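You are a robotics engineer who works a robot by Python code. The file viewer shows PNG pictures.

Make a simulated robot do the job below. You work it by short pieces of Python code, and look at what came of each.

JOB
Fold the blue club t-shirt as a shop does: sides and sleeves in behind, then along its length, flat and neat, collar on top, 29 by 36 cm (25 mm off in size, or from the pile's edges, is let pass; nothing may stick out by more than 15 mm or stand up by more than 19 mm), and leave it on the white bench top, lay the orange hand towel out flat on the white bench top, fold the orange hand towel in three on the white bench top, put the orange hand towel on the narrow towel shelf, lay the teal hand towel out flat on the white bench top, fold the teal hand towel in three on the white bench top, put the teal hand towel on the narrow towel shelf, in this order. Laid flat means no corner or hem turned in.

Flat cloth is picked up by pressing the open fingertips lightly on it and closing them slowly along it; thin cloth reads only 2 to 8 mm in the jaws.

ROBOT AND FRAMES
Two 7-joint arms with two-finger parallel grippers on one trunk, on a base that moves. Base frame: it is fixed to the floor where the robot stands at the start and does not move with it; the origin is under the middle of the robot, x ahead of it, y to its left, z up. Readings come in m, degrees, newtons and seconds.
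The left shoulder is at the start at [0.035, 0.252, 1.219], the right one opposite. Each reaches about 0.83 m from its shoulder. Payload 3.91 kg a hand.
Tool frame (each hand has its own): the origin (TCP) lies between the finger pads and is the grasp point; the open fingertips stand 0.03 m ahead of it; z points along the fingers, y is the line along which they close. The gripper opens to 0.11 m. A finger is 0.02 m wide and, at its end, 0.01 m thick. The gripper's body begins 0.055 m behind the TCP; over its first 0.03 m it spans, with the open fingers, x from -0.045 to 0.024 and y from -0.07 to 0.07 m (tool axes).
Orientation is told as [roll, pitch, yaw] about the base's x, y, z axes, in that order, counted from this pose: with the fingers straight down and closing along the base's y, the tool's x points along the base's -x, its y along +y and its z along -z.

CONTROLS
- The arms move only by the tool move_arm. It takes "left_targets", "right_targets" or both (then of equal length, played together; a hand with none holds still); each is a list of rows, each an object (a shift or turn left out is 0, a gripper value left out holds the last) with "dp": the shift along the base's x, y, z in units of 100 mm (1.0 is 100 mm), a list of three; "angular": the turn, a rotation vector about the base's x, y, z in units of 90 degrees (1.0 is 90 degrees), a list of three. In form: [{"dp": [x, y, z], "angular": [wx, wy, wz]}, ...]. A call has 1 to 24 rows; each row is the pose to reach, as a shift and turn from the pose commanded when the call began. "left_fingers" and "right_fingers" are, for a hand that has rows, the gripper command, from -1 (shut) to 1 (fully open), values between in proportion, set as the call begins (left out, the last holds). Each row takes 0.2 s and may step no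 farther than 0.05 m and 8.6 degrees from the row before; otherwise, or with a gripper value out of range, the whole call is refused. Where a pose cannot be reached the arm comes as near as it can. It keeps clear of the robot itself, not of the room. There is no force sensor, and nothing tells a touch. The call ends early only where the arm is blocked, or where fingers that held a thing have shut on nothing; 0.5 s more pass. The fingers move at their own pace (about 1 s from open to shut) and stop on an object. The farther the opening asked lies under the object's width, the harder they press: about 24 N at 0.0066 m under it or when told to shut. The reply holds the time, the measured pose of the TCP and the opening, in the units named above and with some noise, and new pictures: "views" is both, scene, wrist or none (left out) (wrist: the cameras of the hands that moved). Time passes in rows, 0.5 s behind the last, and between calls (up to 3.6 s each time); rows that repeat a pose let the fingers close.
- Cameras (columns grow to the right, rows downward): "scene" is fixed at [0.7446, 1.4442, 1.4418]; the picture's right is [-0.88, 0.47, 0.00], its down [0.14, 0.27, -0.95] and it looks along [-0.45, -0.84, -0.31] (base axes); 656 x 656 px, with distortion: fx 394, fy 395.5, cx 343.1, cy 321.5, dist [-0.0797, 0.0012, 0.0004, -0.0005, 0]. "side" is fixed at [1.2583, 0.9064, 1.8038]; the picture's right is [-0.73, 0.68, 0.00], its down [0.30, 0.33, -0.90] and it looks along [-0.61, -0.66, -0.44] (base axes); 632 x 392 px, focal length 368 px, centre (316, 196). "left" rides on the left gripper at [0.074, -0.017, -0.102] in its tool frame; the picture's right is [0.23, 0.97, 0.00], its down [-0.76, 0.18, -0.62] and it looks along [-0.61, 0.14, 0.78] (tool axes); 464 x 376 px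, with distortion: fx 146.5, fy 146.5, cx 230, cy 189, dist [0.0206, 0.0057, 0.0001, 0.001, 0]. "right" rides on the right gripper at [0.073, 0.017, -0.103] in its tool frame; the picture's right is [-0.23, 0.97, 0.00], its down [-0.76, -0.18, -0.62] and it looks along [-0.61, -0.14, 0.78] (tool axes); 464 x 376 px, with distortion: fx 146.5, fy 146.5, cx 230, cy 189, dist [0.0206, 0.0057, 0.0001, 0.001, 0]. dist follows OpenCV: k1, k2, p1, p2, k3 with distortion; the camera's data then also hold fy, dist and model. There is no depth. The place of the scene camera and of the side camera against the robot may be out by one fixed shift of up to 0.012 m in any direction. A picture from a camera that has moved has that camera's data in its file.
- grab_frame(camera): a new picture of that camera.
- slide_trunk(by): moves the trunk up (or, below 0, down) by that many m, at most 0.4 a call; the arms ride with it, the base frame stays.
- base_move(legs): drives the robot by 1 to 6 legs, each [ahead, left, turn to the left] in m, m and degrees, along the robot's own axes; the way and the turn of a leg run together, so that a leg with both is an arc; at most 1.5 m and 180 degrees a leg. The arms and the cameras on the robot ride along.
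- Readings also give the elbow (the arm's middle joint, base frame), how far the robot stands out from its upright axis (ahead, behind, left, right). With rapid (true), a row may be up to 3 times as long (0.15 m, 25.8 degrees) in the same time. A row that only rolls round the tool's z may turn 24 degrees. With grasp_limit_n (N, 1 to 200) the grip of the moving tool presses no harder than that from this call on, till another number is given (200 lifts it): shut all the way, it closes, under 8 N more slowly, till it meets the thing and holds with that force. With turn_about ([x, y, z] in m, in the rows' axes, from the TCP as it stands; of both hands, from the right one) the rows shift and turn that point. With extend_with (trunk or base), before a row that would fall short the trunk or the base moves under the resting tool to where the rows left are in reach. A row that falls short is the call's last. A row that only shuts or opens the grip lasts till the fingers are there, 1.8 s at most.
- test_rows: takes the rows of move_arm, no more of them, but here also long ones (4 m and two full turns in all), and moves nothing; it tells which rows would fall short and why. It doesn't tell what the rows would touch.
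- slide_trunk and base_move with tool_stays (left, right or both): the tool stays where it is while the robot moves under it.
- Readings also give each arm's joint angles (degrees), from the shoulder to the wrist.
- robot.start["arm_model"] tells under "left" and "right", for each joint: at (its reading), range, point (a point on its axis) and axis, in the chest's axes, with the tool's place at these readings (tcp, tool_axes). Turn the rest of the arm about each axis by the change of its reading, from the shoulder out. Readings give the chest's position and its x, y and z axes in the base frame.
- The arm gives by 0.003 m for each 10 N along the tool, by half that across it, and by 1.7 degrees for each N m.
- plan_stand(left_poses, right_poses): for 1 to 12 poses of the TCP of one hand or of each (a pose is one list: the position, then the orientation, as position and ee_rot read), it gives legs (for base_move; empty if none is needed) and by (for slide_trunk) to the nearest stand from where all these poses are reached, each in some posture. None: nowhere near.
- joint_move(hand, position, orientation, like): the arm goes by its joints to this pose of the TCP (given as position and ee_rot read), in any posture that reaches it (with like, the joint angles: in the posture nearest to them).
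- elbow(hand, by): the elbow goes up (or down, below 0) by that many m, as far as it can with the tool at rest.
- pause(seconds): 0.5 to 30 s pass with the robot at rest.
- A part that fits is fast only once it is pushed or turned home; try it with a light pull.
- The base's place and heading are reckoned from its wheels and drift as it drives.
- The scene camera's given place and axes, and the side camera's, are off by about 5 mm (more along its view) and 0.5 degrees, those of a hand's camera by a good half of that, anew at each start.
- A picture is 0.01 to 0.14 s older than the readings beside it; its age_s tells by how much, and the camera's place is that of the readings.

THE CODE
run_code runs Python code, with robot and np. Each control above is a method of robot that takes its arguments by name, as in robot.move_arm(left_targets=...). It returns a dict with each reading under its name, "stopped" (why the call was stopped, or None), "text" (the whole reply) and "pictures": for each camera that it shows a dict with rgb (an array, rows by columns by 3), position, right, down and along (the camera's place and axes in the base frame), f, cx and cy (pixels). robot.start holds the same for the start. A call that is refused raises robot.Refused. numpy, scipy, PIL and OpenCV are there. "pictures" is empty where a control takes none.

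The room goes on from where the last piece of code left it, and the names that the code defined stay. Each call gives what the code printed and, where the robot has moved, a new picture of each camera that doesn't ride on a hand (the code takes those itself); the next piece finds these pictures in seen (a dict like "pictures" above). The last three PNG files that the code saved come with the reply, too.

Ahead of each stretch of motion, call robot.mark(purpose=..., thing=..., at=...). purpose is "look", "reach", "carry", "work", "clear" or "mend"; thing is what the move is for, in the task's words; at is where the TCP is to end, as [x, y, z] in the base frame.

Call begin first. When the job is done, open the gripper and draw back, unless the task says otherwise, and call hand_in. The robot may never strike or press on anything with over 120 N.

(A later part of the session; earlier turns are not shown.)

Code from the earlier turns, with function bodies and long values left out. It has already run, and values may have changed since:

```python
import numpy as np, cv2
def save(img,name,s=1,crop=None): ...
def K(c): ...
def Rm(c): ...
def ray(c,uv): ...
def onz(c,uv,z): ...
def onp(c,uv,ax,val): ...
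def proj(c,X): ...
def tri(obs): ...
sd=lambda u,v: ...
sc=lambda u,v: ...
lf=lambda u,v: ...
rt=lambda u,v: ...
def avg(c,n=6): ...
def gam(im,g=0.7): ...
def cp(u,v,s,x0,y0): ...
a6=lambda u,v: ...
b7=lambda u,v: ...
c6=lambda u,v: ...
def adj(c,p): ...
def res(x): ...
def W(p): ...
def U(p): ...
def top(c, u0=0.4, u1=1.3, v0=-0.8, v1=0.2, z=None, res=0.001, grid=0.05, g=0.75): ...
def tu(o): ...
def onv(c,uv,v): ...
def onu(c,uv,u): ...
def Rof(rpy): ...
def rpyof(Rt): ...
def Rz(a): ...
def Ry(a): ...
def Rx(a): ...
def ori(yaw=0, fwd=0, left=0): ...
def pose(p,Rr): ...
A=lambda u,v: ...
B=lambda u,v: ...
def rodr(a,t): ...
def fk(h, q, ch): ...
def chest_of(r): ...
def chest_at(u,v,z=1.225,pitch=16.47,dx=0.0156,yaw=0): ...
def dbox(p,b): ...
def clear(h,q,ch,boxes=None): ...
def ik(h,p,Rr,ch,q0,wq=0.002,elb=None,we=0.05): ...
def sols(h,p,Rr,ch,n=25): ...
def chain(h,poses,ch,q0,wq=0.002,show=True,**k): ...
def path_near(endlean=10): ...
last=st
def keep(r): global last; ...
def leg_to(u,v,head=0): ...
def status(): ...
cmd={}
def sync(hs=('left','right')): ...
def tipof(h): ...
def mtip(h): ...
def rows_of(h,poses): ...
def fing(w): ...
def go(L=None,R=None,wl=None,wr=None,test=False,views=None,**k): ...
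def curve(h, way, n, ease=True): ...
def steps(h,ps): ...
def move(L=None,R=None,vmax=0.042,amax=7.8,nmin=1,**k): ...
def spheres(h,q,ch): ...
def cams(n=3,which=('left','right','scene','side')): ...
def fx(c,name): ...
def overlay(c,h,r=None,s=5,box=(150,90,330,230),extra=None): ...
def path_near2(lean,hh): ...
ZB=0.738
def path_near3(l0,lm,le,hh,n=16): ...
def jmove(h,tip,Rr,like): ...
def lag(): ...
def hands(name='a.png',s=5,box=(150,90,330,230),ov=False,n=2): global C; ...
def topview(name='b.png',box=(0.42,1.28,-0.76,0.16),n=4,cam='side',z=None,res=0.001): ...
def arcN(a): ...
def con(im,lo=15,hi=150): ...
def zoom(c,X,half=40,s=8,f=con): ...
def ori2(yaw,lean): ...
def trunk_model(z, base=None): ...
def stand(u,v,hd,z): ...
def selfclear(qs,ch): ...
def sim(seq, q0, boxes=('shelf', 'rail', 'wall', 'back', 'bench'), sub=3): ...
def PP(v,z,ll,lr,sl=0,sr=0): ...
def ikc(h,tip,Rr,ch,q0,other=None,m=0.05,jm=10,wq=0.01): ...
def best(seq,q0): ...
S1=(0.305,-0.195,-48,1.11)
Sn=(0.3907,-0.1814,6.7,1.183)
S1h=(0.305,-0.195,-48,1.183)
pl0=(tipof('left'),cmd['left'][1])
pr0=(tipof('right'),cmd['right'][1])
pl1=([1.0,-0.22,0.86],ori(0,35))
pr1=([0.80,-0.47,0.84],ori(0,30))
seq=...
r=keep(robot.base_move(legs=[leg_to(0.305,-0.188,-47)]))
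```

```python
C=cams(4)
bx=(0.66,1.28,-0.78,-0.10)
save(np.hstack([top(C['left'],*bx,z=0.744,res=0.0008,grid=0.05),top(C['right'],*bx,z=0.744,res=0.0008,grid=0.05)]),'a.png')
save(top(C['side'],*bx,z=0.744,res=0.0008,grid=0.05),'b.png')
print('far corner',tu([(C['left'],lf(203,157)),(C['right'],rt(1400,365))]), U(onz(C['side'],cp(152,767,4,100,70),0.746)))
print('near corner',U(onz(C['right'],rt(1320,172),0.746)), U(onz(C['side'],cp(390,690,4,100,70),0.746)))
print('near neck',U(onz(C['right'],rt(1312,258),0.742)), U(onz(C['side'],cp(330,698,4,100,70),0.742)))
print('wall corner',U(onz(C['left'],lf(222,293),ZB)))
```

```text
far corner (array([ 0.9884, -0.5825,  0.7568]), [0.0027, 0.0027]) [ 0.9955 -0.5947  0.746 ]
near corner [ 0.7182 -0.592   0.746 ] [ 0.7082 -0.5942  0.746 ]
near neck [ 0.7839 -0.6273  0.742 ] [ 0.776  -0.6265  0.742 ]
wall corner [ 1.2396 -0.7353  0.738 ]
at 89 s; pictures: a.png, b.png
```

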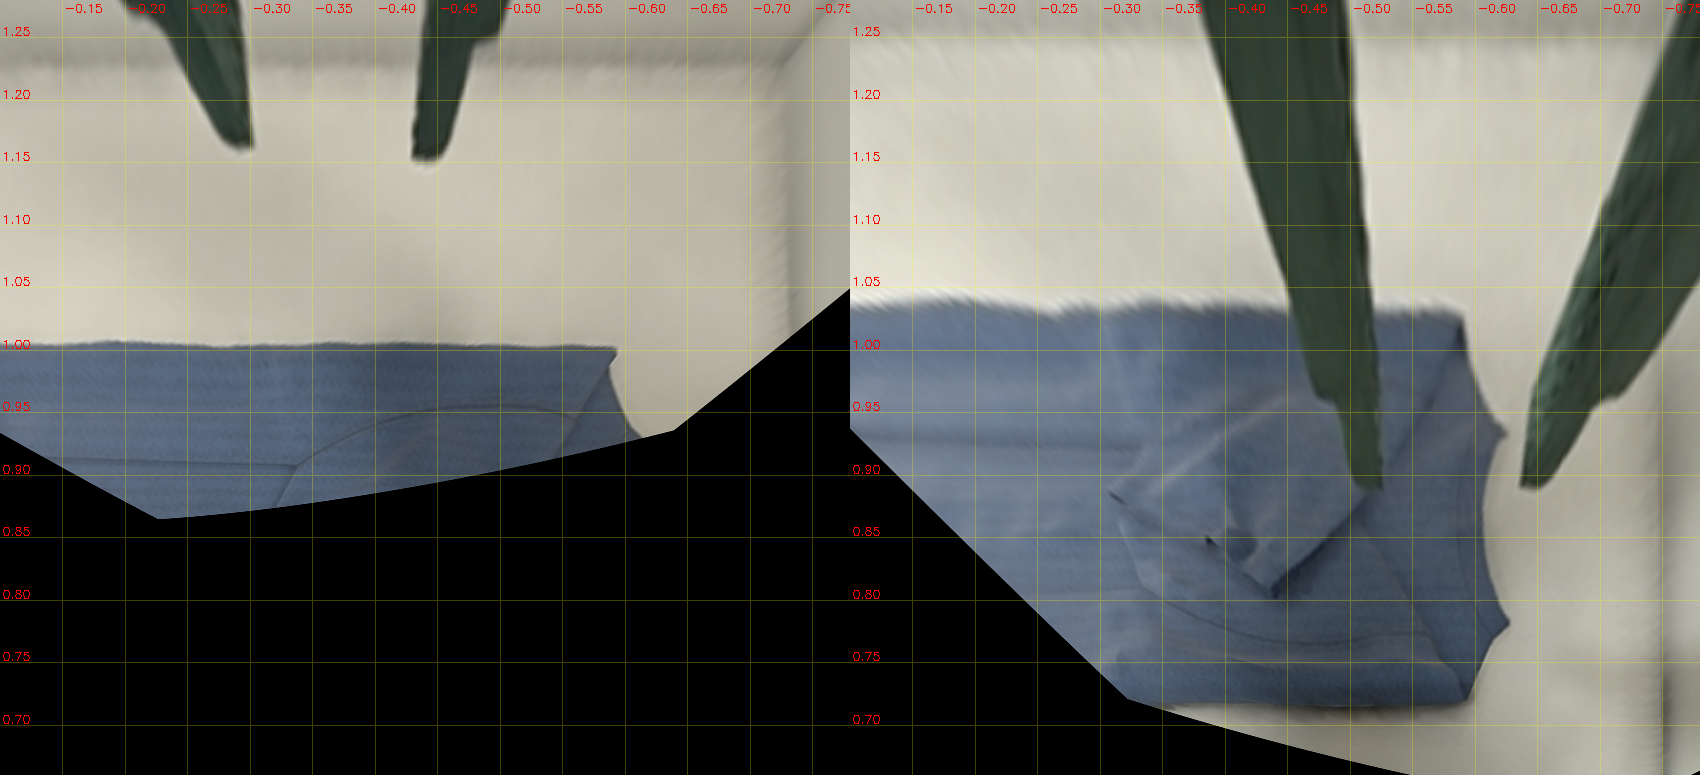

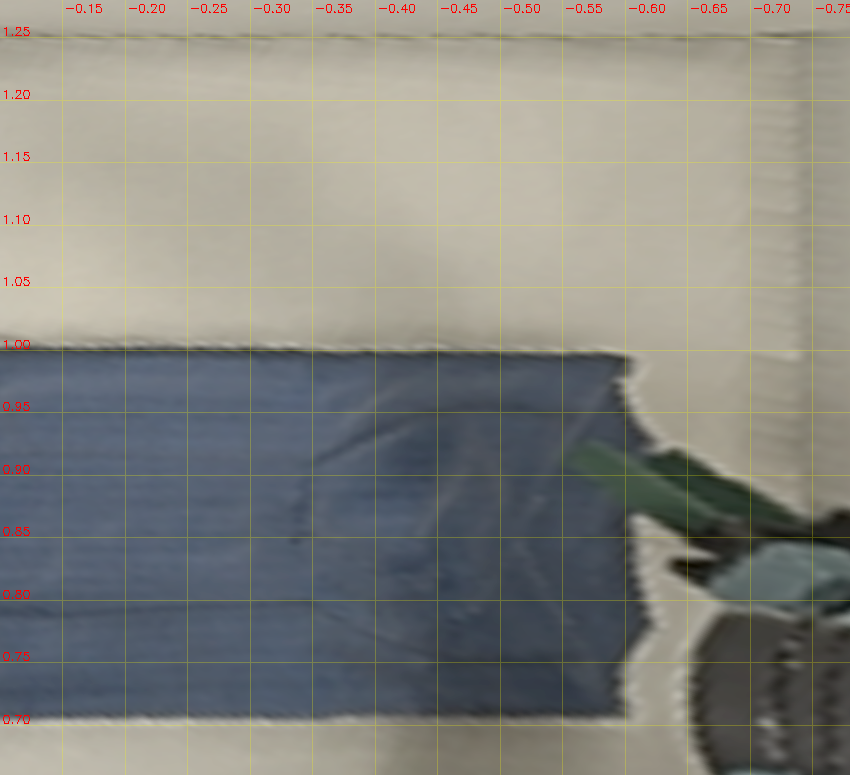

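```python
move(L=[([0.992,-0.535,0.865],ori(0,35))],R=[([0.732,-0.555,0.862],ori(0,30))]); status()
r=keep(robot.slide_trunk(by=-0.07)); sync(); status()
a=move(L=[([0.992,-0.553,0.778],ori(0,35))],R=[([0.732,-0.557,0.778],ori(0,30))],plan=True,vmax=0.02)
r=go(a['left'],a['right'],test=True)
if 'every row' in r['text']:
    go(a['left'],a['right']); status(); hands('a.png',ov=True)
    save(np.hstack([top(C['left'],0.90,1.06,-0.68,-0.46,z=0.750,res=0.0003,grid=0.02),top(C['right'],0.66,0.82,-0.68,-0.46,z=0.750,res=0.0003,grid=0.02)]),'b.png')
```

```text
t 90.6 base [ 0.3067 -0.1869] -46.4 chest [ 0.3303 -0.2112  1.1823] pitch 22.9
left tip [ 0.9912 -0.5347  0.8652] rpy [  0.  -34.7  -0.1] w 0.0448 [ 106.   16. -102.   51. -123.   73.  -88.] elb [ 0.79 -0.25  1.13] ('wall', 0.135)
right tip [ 0.7321 -0.5546  0.862 ] rpy [  0.1 -29.9   0.1] w 0.0451 [ 57. -10. -30.  88.  16. -92. -10.] elb [ 0.35 -0.5   0.92] ('rail', 0.031)
t 92.0 base [ 0.3067 -0.187 ] -46.4 chest [ 0.3428 -0.225   1.1105] pitch 29.7
left tip [ 0.9913 -0.5351  0.7959] rpy [ -0.2 -35.   -0.1] w 0.0448 [ 113.   19. -102.   59. -125.   76.  -84.] elb [ 0.82 -0.24  1.06] ('wall', 0.134)
right tip [ 0.7315 -0.5548  0.7928] rpy [  0.1 -30.    0.1] w 0.0451 [ 62.  -8. -32.  92.  17. -94.  -7.] elb [ 0.35 -0.51  0.84] ('rail', 0.022)
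every row is in reach
t 92.8 base [ 0.3067 -0.187 ] -46.4 chest [ 0.3428 -0.2254  1.1105] pitch 29.7
left tip [ 0.9927 -0.5531  0.7771] rpy [ -0.1 -35.    0.4] w 0.0448 [ 110.   14. -101.   49. -124.   73.  -86.] elb [ 0.8  -0.27  1.04] ('wall', 0.116)
right tip [ 0.7321 -0.558   0.7771] rpy [  0.1 -29.9   0.1] w 0.0451 [ 61.  -8. -32.  91.  17. -91.  -7.] elb [ 0.35 -0.51  0.84] ('rail', 0.02)
at 93 s; pictures: scene, side, a.png, b.png
```

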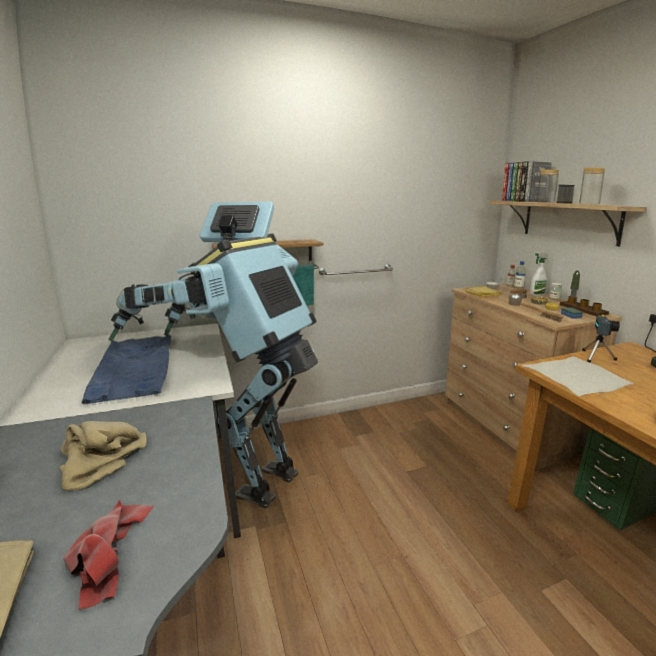

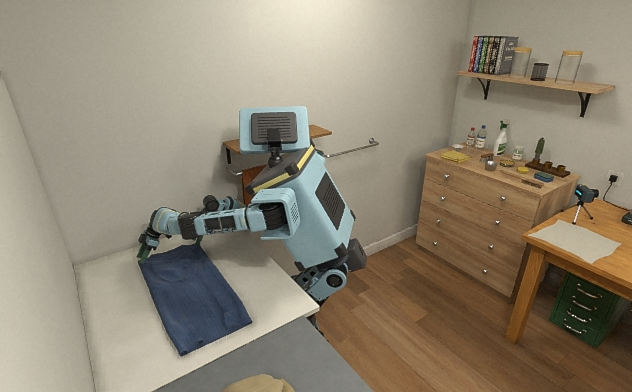

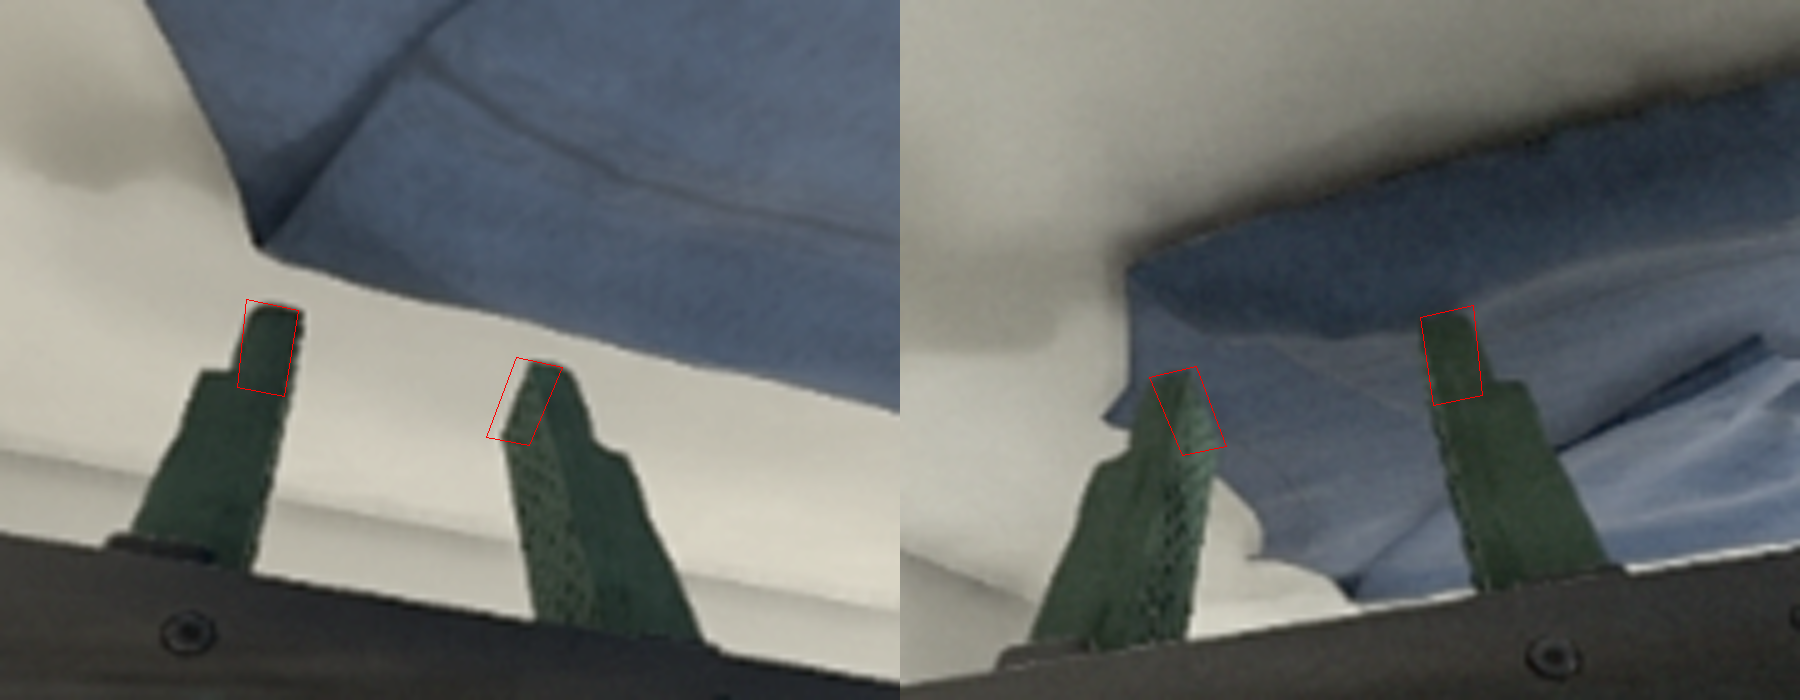

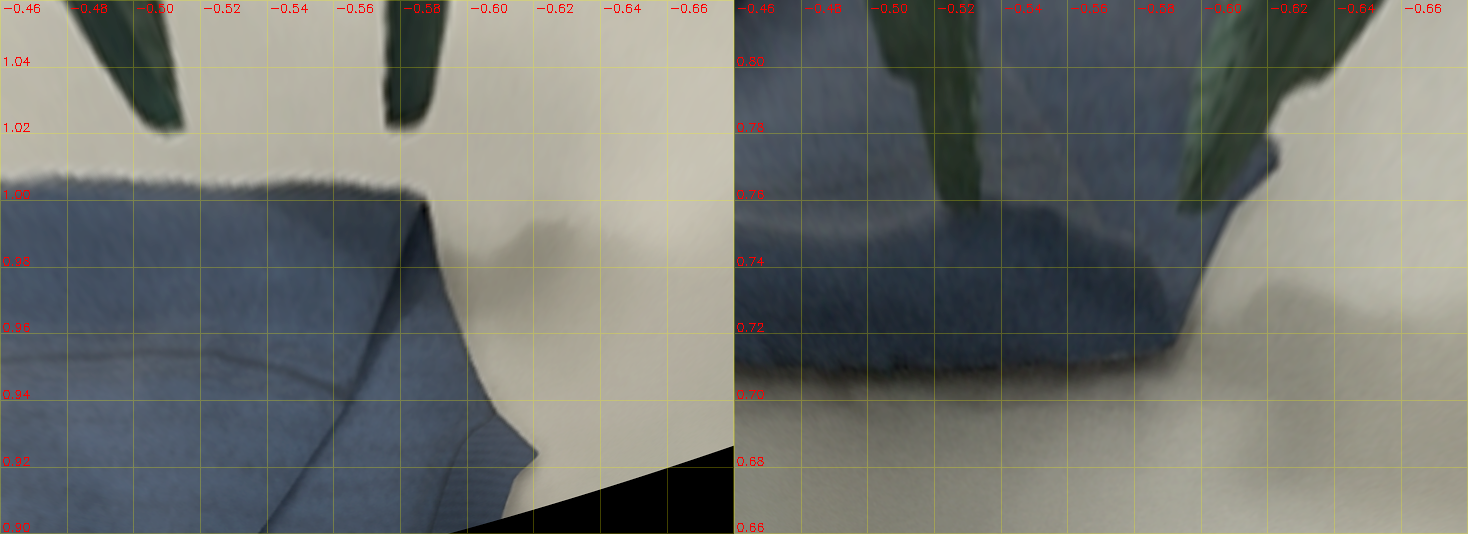

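```python
gL=np.array([0.993,-0.5505]); gR=np.array([0.733,-0.5545])
robot.mark(purpose='reach',thing='blue club t-shirt, pinch both shoulder corners',at=list(W([0.733,-0.54,0.78])))
move(L=[([*gL,0.747],ori(0,35))],R=[([*gR,0.7495],ori(0,30))],vmax=0.012); lag(); hands('a.png')
```

```text
l cmd [ 0.993  -0.5505  0.747 ] meas [ 0.9937 -0.5506  0.7485] w 0.0448 | r cmd [ 0.733  -0.5545  0.7495] meas [ 0.7331 -0.5545  0.7516] w 0.0448
at 95 s; pictures: scene, side, a.png
```

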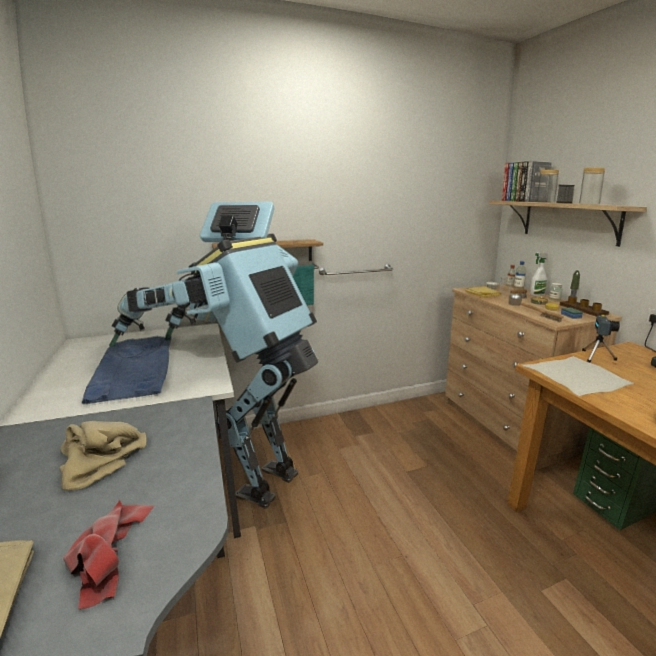

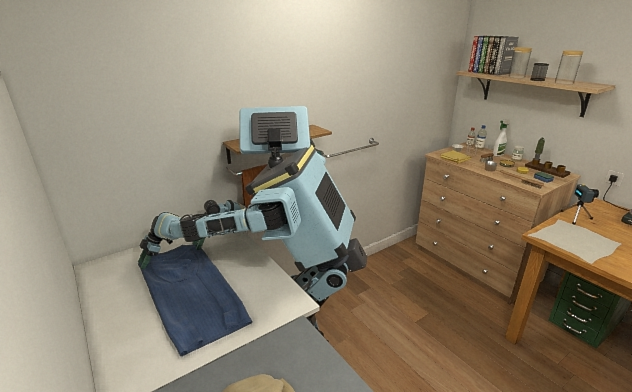

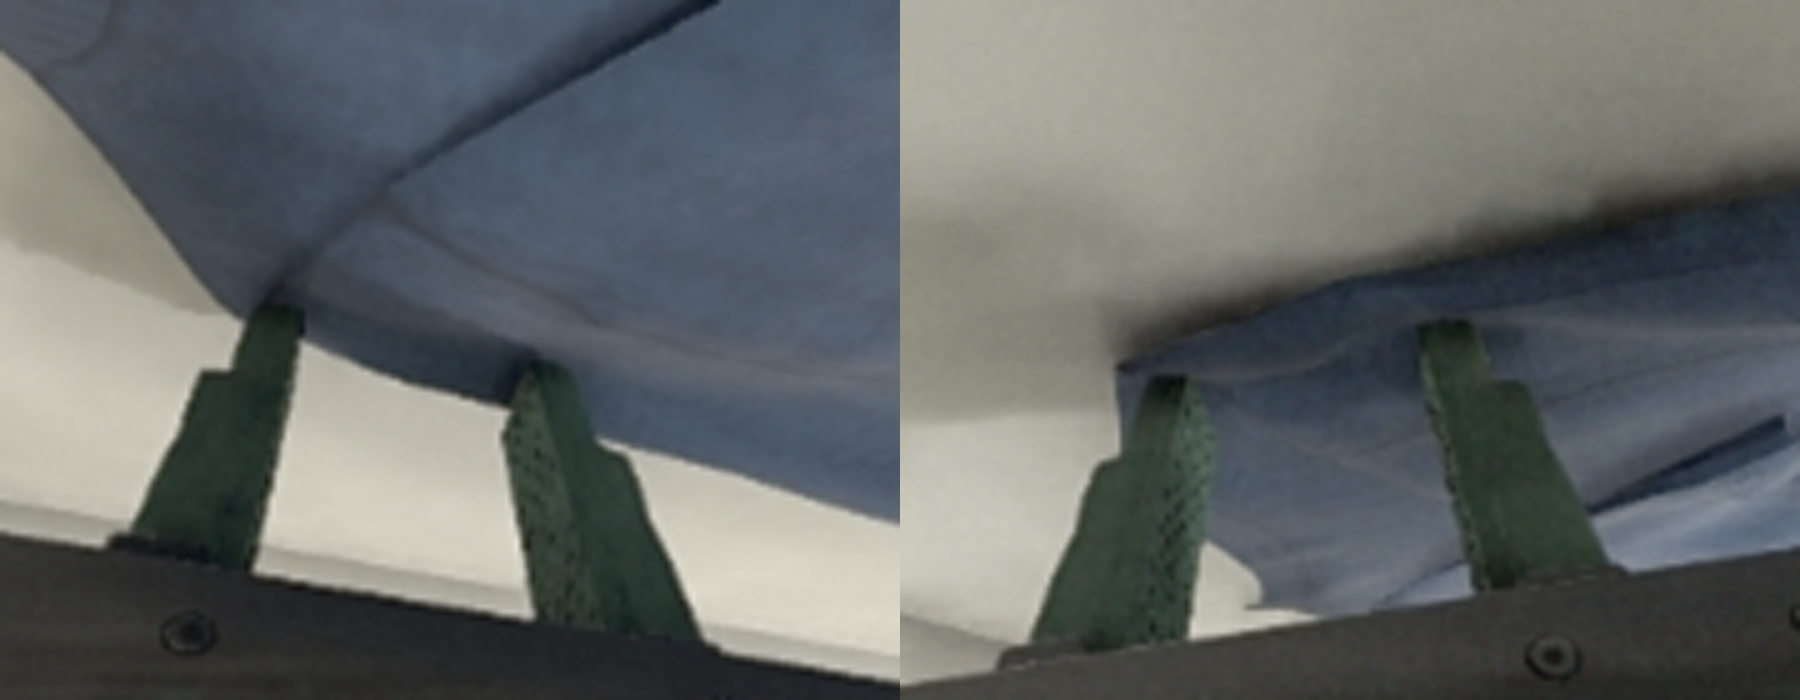

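```python
dV=np.array([0,1.])
for w,s_ in((0.033,0.006),(0.021,0.012)):
    go(L=[([*(gL+dV*s_),0.7455],ori(0,35))],R=[([*(gR+dV*s_),0.7485],ori(0,30))],wl=w,wr=w); lag()
hands('a.png')
go(L=[([*(gL+dV*0.018),0.7455],ori(0,35))]*2,R=[([*(gR+dV*0.018),0.7485],ori(0,30))]*2,wl=0,wr=0); lag()
hands('b.png',3,(80,40,380,240))
```

```text
l cmd [ 0.993  -0.5445  0.7455] meas [ 0.9926 -0.5451  0.7477] w 0.0326 | r cmd [ 0.733  -0.5485  0.7485] meas [ 0.7334 -0.5483  0.7514] w 0.0326
l cmd [ 0.993  -0.5385  0.7455] meas [ 0.9932 -0.5395  0.7475] w 0.0211 | r cmd [ 0.733  -0.5425  0.7485] meas [ 0.7337 -0.5433  0.7517] w 0.0207
l cmd [ 0.993  -0.5325  0.7455] meas [ 0.9928 -0.5332  0.7473] w 0.0037 | r cmd [ 0.733  -0.5365  0.7485] meas [ 0.734  -0.5367  0.7515] w 0.0037
at 98 s; pictures: scene, side, a.png, b.png
```

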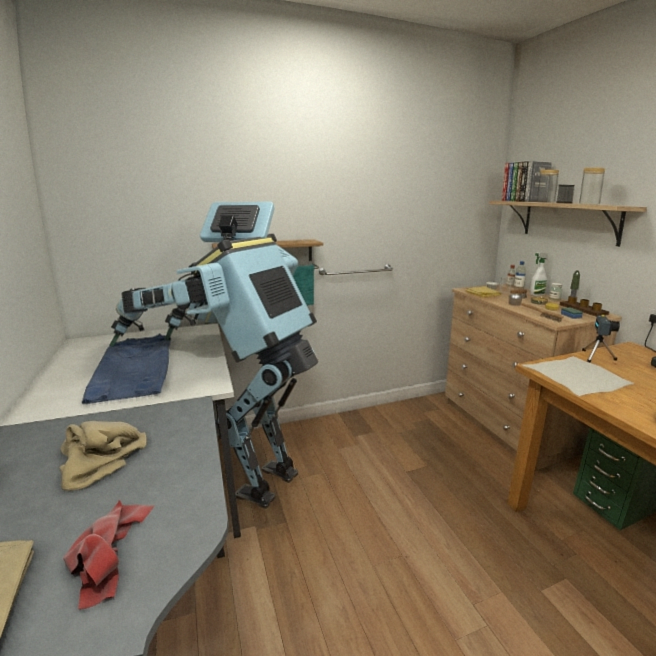

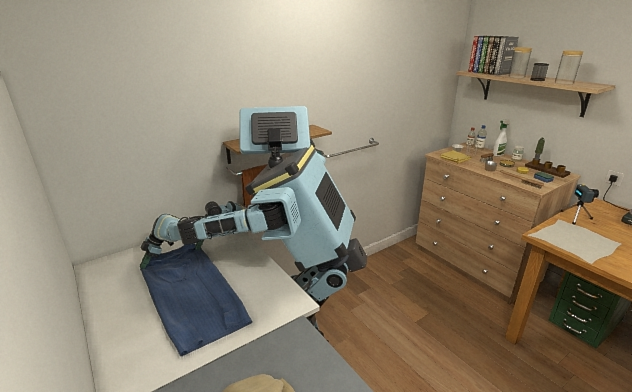

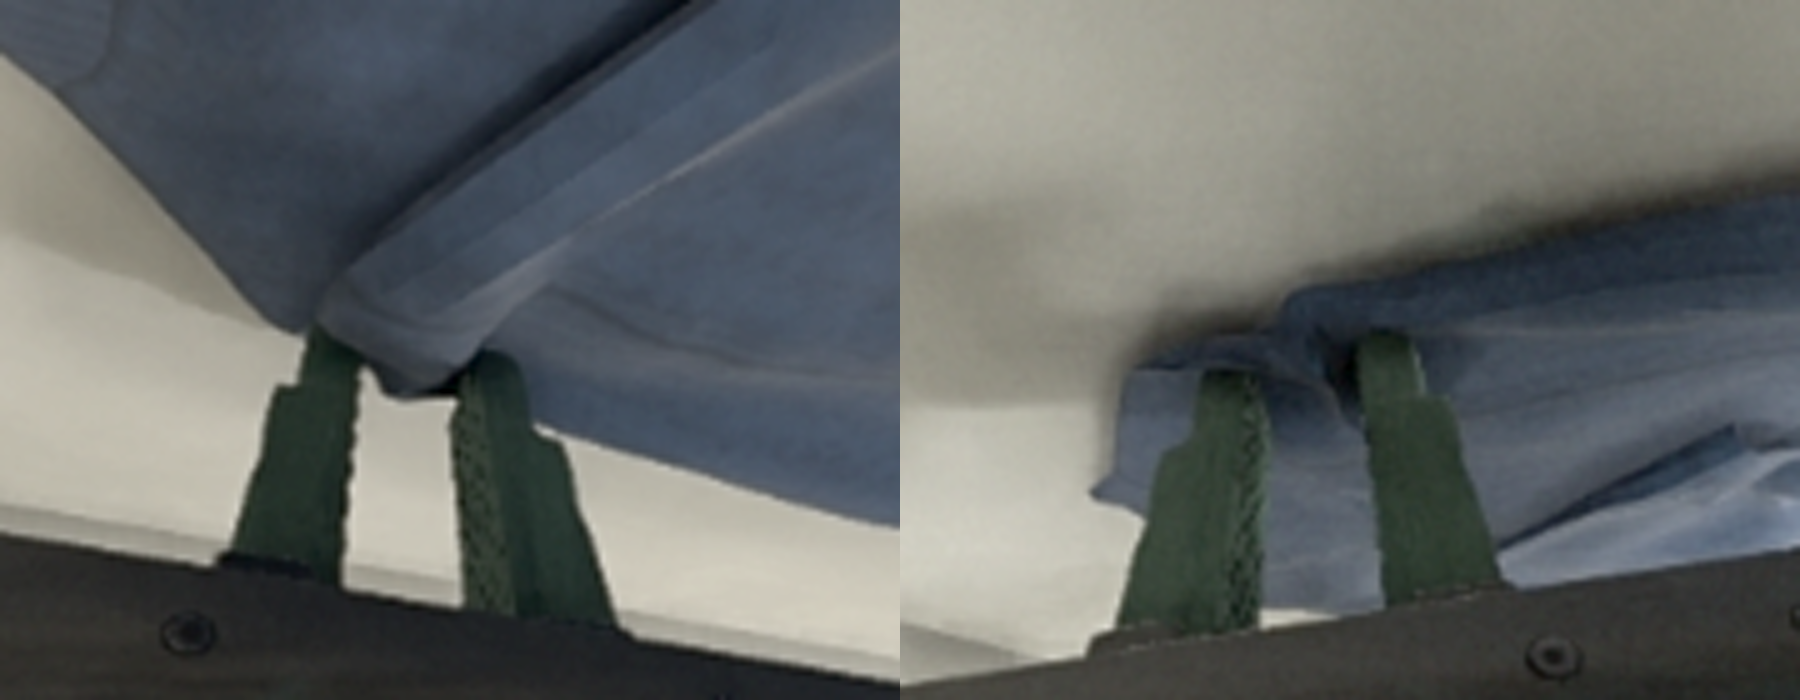

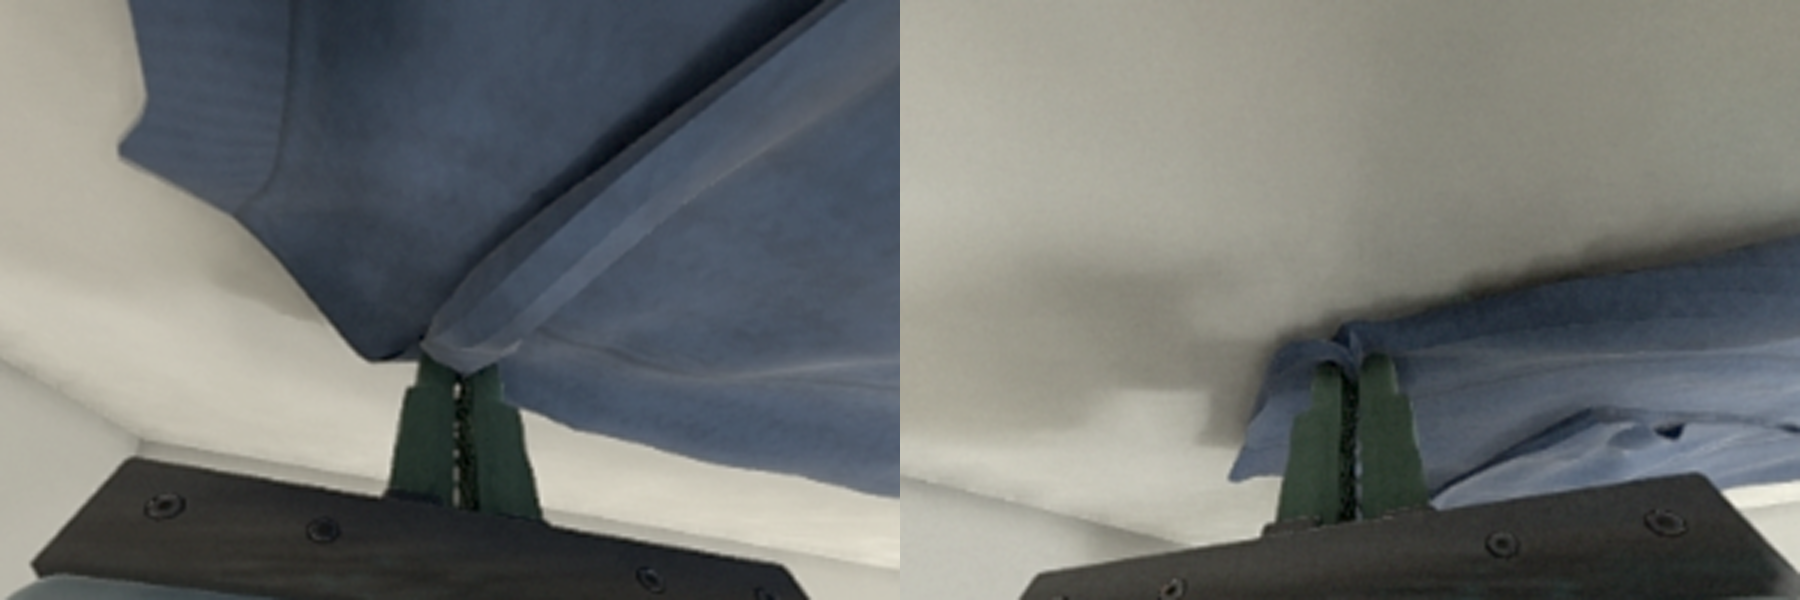

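```python
robot.mark(purpose='work',thing='blue club t-shirt, fold the collar end over',at=list(W([0.733,-0.01,0.80])))
wl_=[([0.993,-0.525,0.775],ori(0,35)),([0.993,-0.48,0.828],ori(0,35)),([0.993,-0.425,0.878],ori(0,36))]
wr_=[([0.733,-0.529,0.778],ori(0,30)),([0.733,-0.484,0.831],ori(0,30)),([0.733,-0.429,0.881],ori(0,31))]
a=move(L=wl_,R=wr_,vmax=0.022,plan=True)
chain('right',a['right'][2::3],chest_of(last),last['right_joint angles'])
r=go(a['left'],a['right'],test=True)
if 'every row' in r['text']:
    go(a['left'],a['right']); status()
    hands('a.png',2,(0,0,464,376)); C=cams(3); save(gam(C['side']['rgb']),'b.png',6,(110,170,290,370)); save(gam(C['scene']['rgb']),'c.png',8,(70,270,220,410))
```

```text
r [ 0.733 -0.522  0.791] [ 60. -10. -35.  94.  14. -94.  -4.] 0.0 0.0 [ 0.35 -0.49  0.83] ('rail', 0.045)
r [ 0.733 -0.478  0.837] [  61.  -15.  -38.   99.   11. -102.    1.] 0.0 0.0 [ 0.37 -0.48  0.84] ('rail', 0.062)
r [ 0.733 -0.439  0.873] [  63.  -19.  -41.  102.    9. -107.    5.] 0.0 0.0 [ 0.39 -0.46  0.85] ('shelf', 0.07)
every row is in reach
t 100.7 base [ 0.3067 -0.187 ] -46.4 chest [ 0.343  -0.2253  1.1097] pitch 29.8
left tip [ 0.9928 -0.4251  0.8774] rpy [ -0.1 -36.    0.2] w 0.0033 [ 122.   42. -101.   92. -124.   86.  -79.] elb [ 0.87 -0.12  1.11] ('wall', 0.244)
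right tip [ 0.7329 -0.4294  0.88  ] rpy [  0.1 -30.8  -0.3] w 0.0033 [  75.  -10.  -53.  102.   26. -103.   23.] elb [ 0.4  -0.53  0.88] ('rail', 0.004)
at 101 s; pictures: scene, side, a.png, b.png, c.png
```

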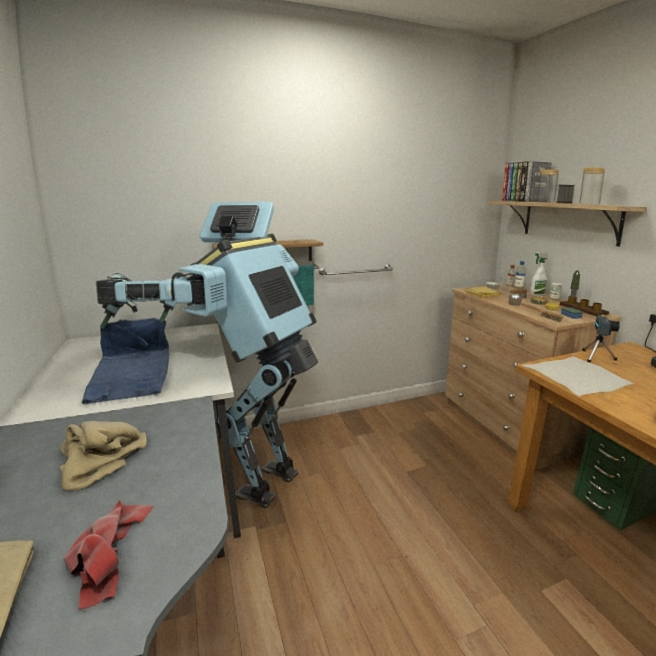

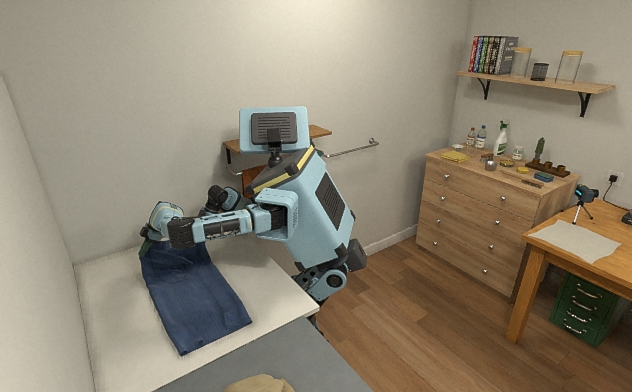

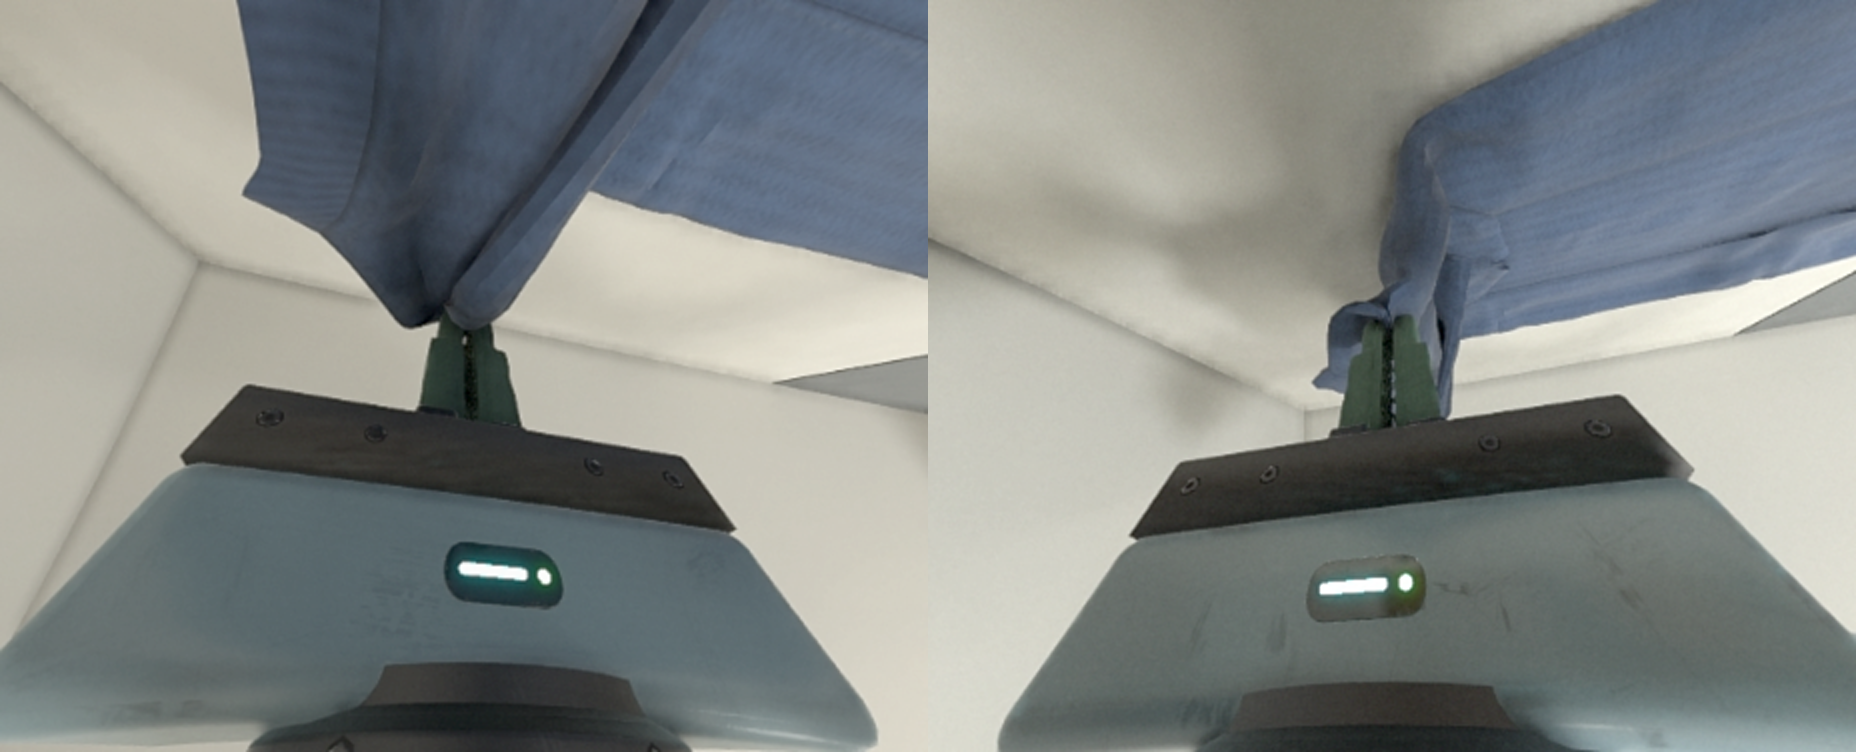

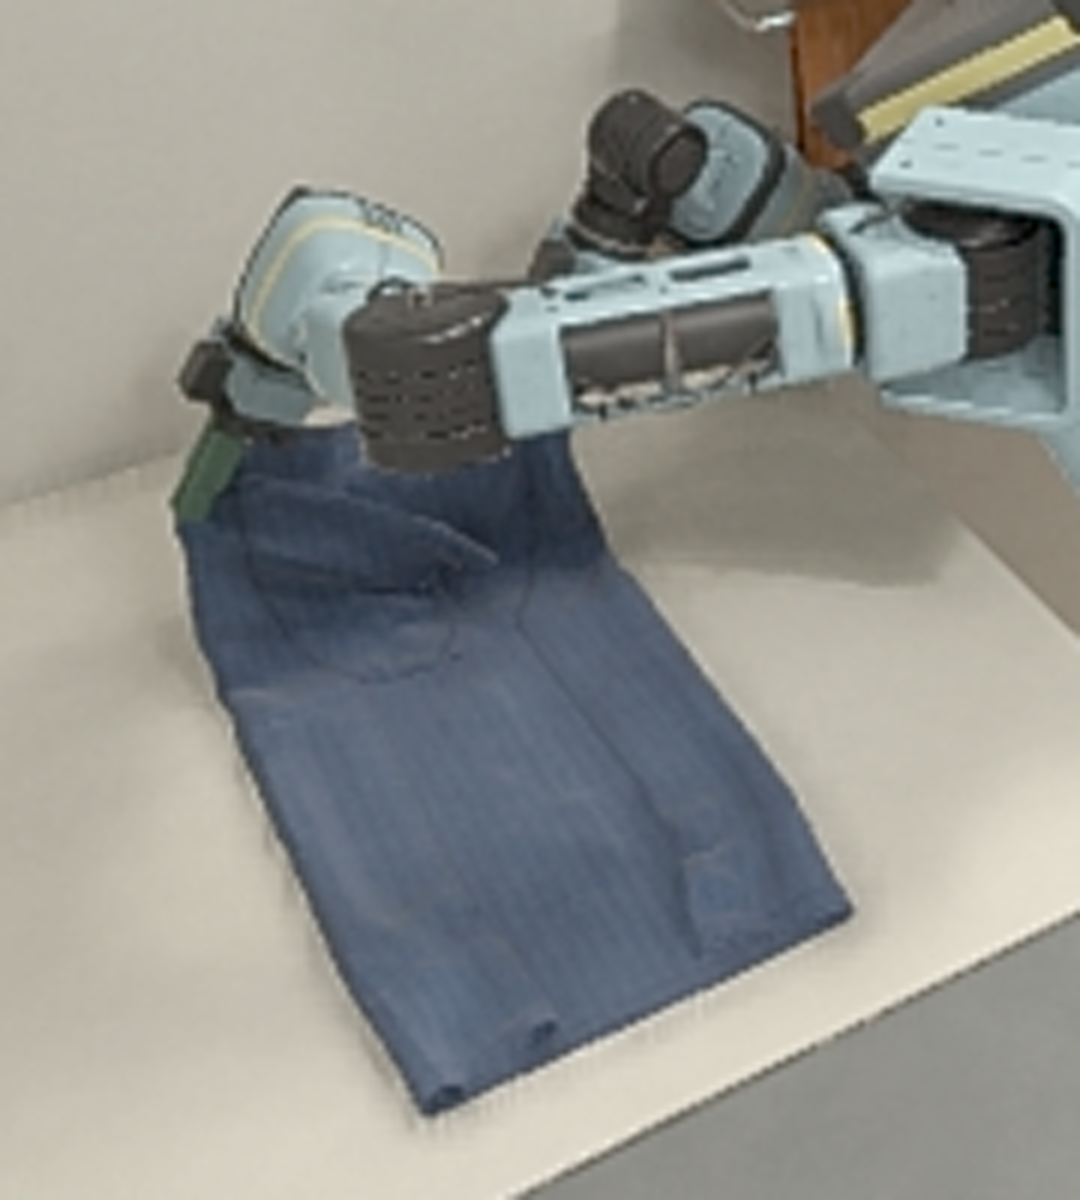

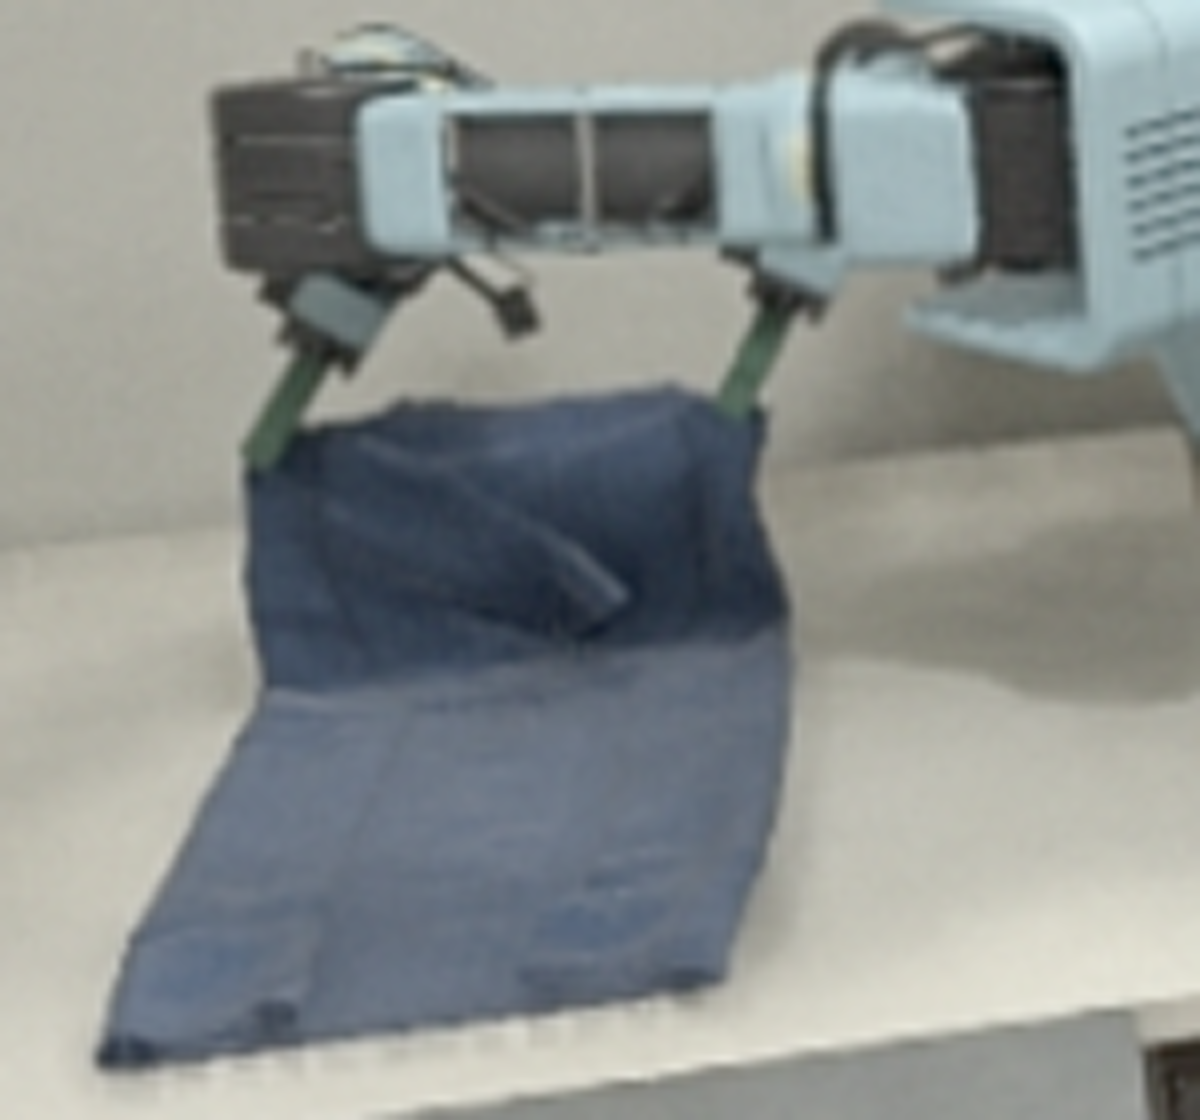

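```python
S1r=(0.3067,-0.187,-46.4,1.11); S2l=(0.30,-0.15,-28,1.11); S2=(0.30,-0.15,-28,1.24); S3=(0.36,-0.15,0,1.24)
def PQ(v,z,ll,lr,sl=0,sr=0): return ([0.993,v,z],ori(0,ll,sl)),([0.733,v-0.004,z+0.003],ori(0,lr,sr))
seq=[(S1r,*PQ(-0.425,0.878,36,31)),(S2l,*PQ(-0.425,0.878,36,31)),(S2l,*PQ(-0.38,0.92,38,31)),(S2,*PQ(-0.38,0.92,38,31)),(S2,*PQ(-0.285,0.99,42,31)),(S2,*PQ(-0.22,0.95,40,31)),(S3,*PQ(-0.22,0.95,40,31)),(S3,*PQ(-0.03,0.775,35,25))]
q=sim(seq,{h:last[h+'_joint angles'] for h in cmd})
```

```text
(0.3067, -0.187, -46.4, 1.11) tight: {'rrail': 0.004, 'rchest': 0.033}
     l [ 0.993 -0.425  0.878] [ 122.   41. -101.   91. -124.   86.  -80.] err 0.000 0.0 [ 0.87 -0.12  1.11]
     r [ 0.733 -0.429  0.881] [  75.   -9.  -53.  102.   26. -103.   23.] err 0.000 0.0 [ 0.4  -0.53  0.89]
(0.3, -0.15, -28, 1.11) tight: {'rrail': -0.008}
     l [ 0.993 -0.425  0.878] [ 118.    1.  -98.   50. -121.   76.  -97.] err 0.000 0.0 [ 0.76 -0.14  1.09]
     r [ 0.733 -0.429  0.881] [  69.   10.  -38.  118.   28. -110.   26.] err 0.000 0.0 [ 0.43 -0.55  0.86]
(0.3, -0.15, -28, 1.11) tight: {'rrail': -0.016, 'rhead': 0.038}
     l [ 0.993 -0.38   0.92 ] [ 123.   12.  -98.   67. -122.   81.  -92.] err 0.000 0.0 [ 0.79 -0.08  1.12]
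     r [ 0.733 -0.384  0.923] [  80.    9.  -47.  119.   35. -113.   40.] err 0.000 0.0 [ 0.47 -0.56  0.91]
(0.3, -0.15, -28, 1.24) tight: {'rshelf': 0.035, 'rrail': -0.022}
     l [ 0.993 -0.38   0.92 ] [  94.   -0. -105.   39. -124.   63.  -98.] err 0.000 0.0 [ 0.72 -0.12  1.18]
     r [ 0.733 -0.384  0.923] [ 57.  16. -57. 106.  29. -88.  36.] err 0.000 0.0 [ 0.38 -0.55  1.01]
(0.3, -0.15, -28, 1.24) tight: {'rrail': 0.002}
     l [ 0.993 -0.285  0.99 ] [ 105.   23. -107.   77. -129.   72.  -86.] err 0.000 0.0 [0.77 0.   1.23]
     r [ 0.733 -0.289  0.993] [  63.    2.  -60.  107.   27. -102.   45.] err 0.000 0.0 [ 0.44 -0.49  1.03]
(0.3, -0.15, -28, 1.24) tight: {'rchest': 0.024}
     l [ 0.993 -0.22   0.95 ] [ 102.   33. -109.   85. -132.   69.  -84.] err 0.000 0.0 [0.77 0.06 1.22]
     r [ 0.733 -0.224  0.953] [ 60.  -5. -67. 101.  21. -99.  49.] err 0.000 0.0 [ 0.45 -0.45  1.02]
(0.36, -0.15, 0, 1.24) tight: {}
     l [ 0.993 -0.22   0.95 ] [  99.   -5. -106.   62. -129.   64.  -97.] err 0.000 0.0 [0.71 0.04 1.2 ]
     r [ 0.733 -0.224  0.953] [  62.   24.  -72.  133.   27. -113.   83.] err 0.000 0.0 [ 0.63 -0.51  1.04]
(0.36, -0.15, 0, 1.24) tight: {'rchest': 0.011}
     l [ 0.993 -0.03   0.775] [  86.   15. -114.   65. -137.   44.  -97.] err 0.000 0.0 [0.69 0.16 1.12]
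     r [ 0.733 -0.034  0.778] [ 54.  -6. -86.  84.  15. -91.  86.] err 0.000 0.0 [ 0.6  -0.34  0.99]
at 101 s; pictures: none, as the robot has not moved
```

```python
before={h:(tipof(h).copy(),cmd[h][1].copy()) for h in cmd}
r=keep(robot.base_move(legs=[leg_to(0.305,-0.135,-31)],tool_stays='both')); sync(); status()
if not r['stopped']:
    r=keep(robot.elbow(hand='right',by=-0.04)); status()
for h in cmd: print(h,'moved',tipof(h)-before[h][0])
C=cams(3); save(gam(C['scene']['rgb']),'c.png',8,(70,270,220,410))
```

```text
t 103.9 base [ 0.3033 -0.136 ] -31.3 chest [ 0.3505 -0.164   1.1097] pitch 29.8
left tip [ 0.9926 -0.429   0.8765] rpy [  0.3 -36.1  -0.1] w 0.0033 [ 119.    4.  -98.   53. -122.   78.  -94.] elb [ 0.78 -0.13  1.09] ('wall', 0.24)
right tip [ 0.7329 -0.433   0.8793] rpy [ -0.3 -31.1   0. ] w 0.0033 [  70.    9.  -39.  116.   28. -108.   23.] elb [ 0.42 -0.54  0.86] ('rail', 0.001)
t 105.3 base [ 0.3032 -0.1359] -31.3 chest [ 0.3502 -0.1636  1.1099] pitch 29.8
left tip [ 0.9925 -0.4283  0.8764] rpy [  0.3 -36.1  -0.1] w 0.0033 [ 119.    4.  -98.   53. -122.   78.  -94.] elb [ 0.78 -0.13  1.09] ('wall', 0.241)
right tip [ 0.7327 -0.4329  0.8792] rpy [ -0.2 -31.1  -0.1] w 0.0033 [  62.   -2.  -29.  116.   16. -114.    9.] elb [ 0.42 -0.47  0.84] ('rail', 0.068)
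left moved [-0.0004 -0.004  -0.0015]
right moved [-0.0001 -0.004  -0.0017]
at 106 s; pictures: scene, side, c.png
```

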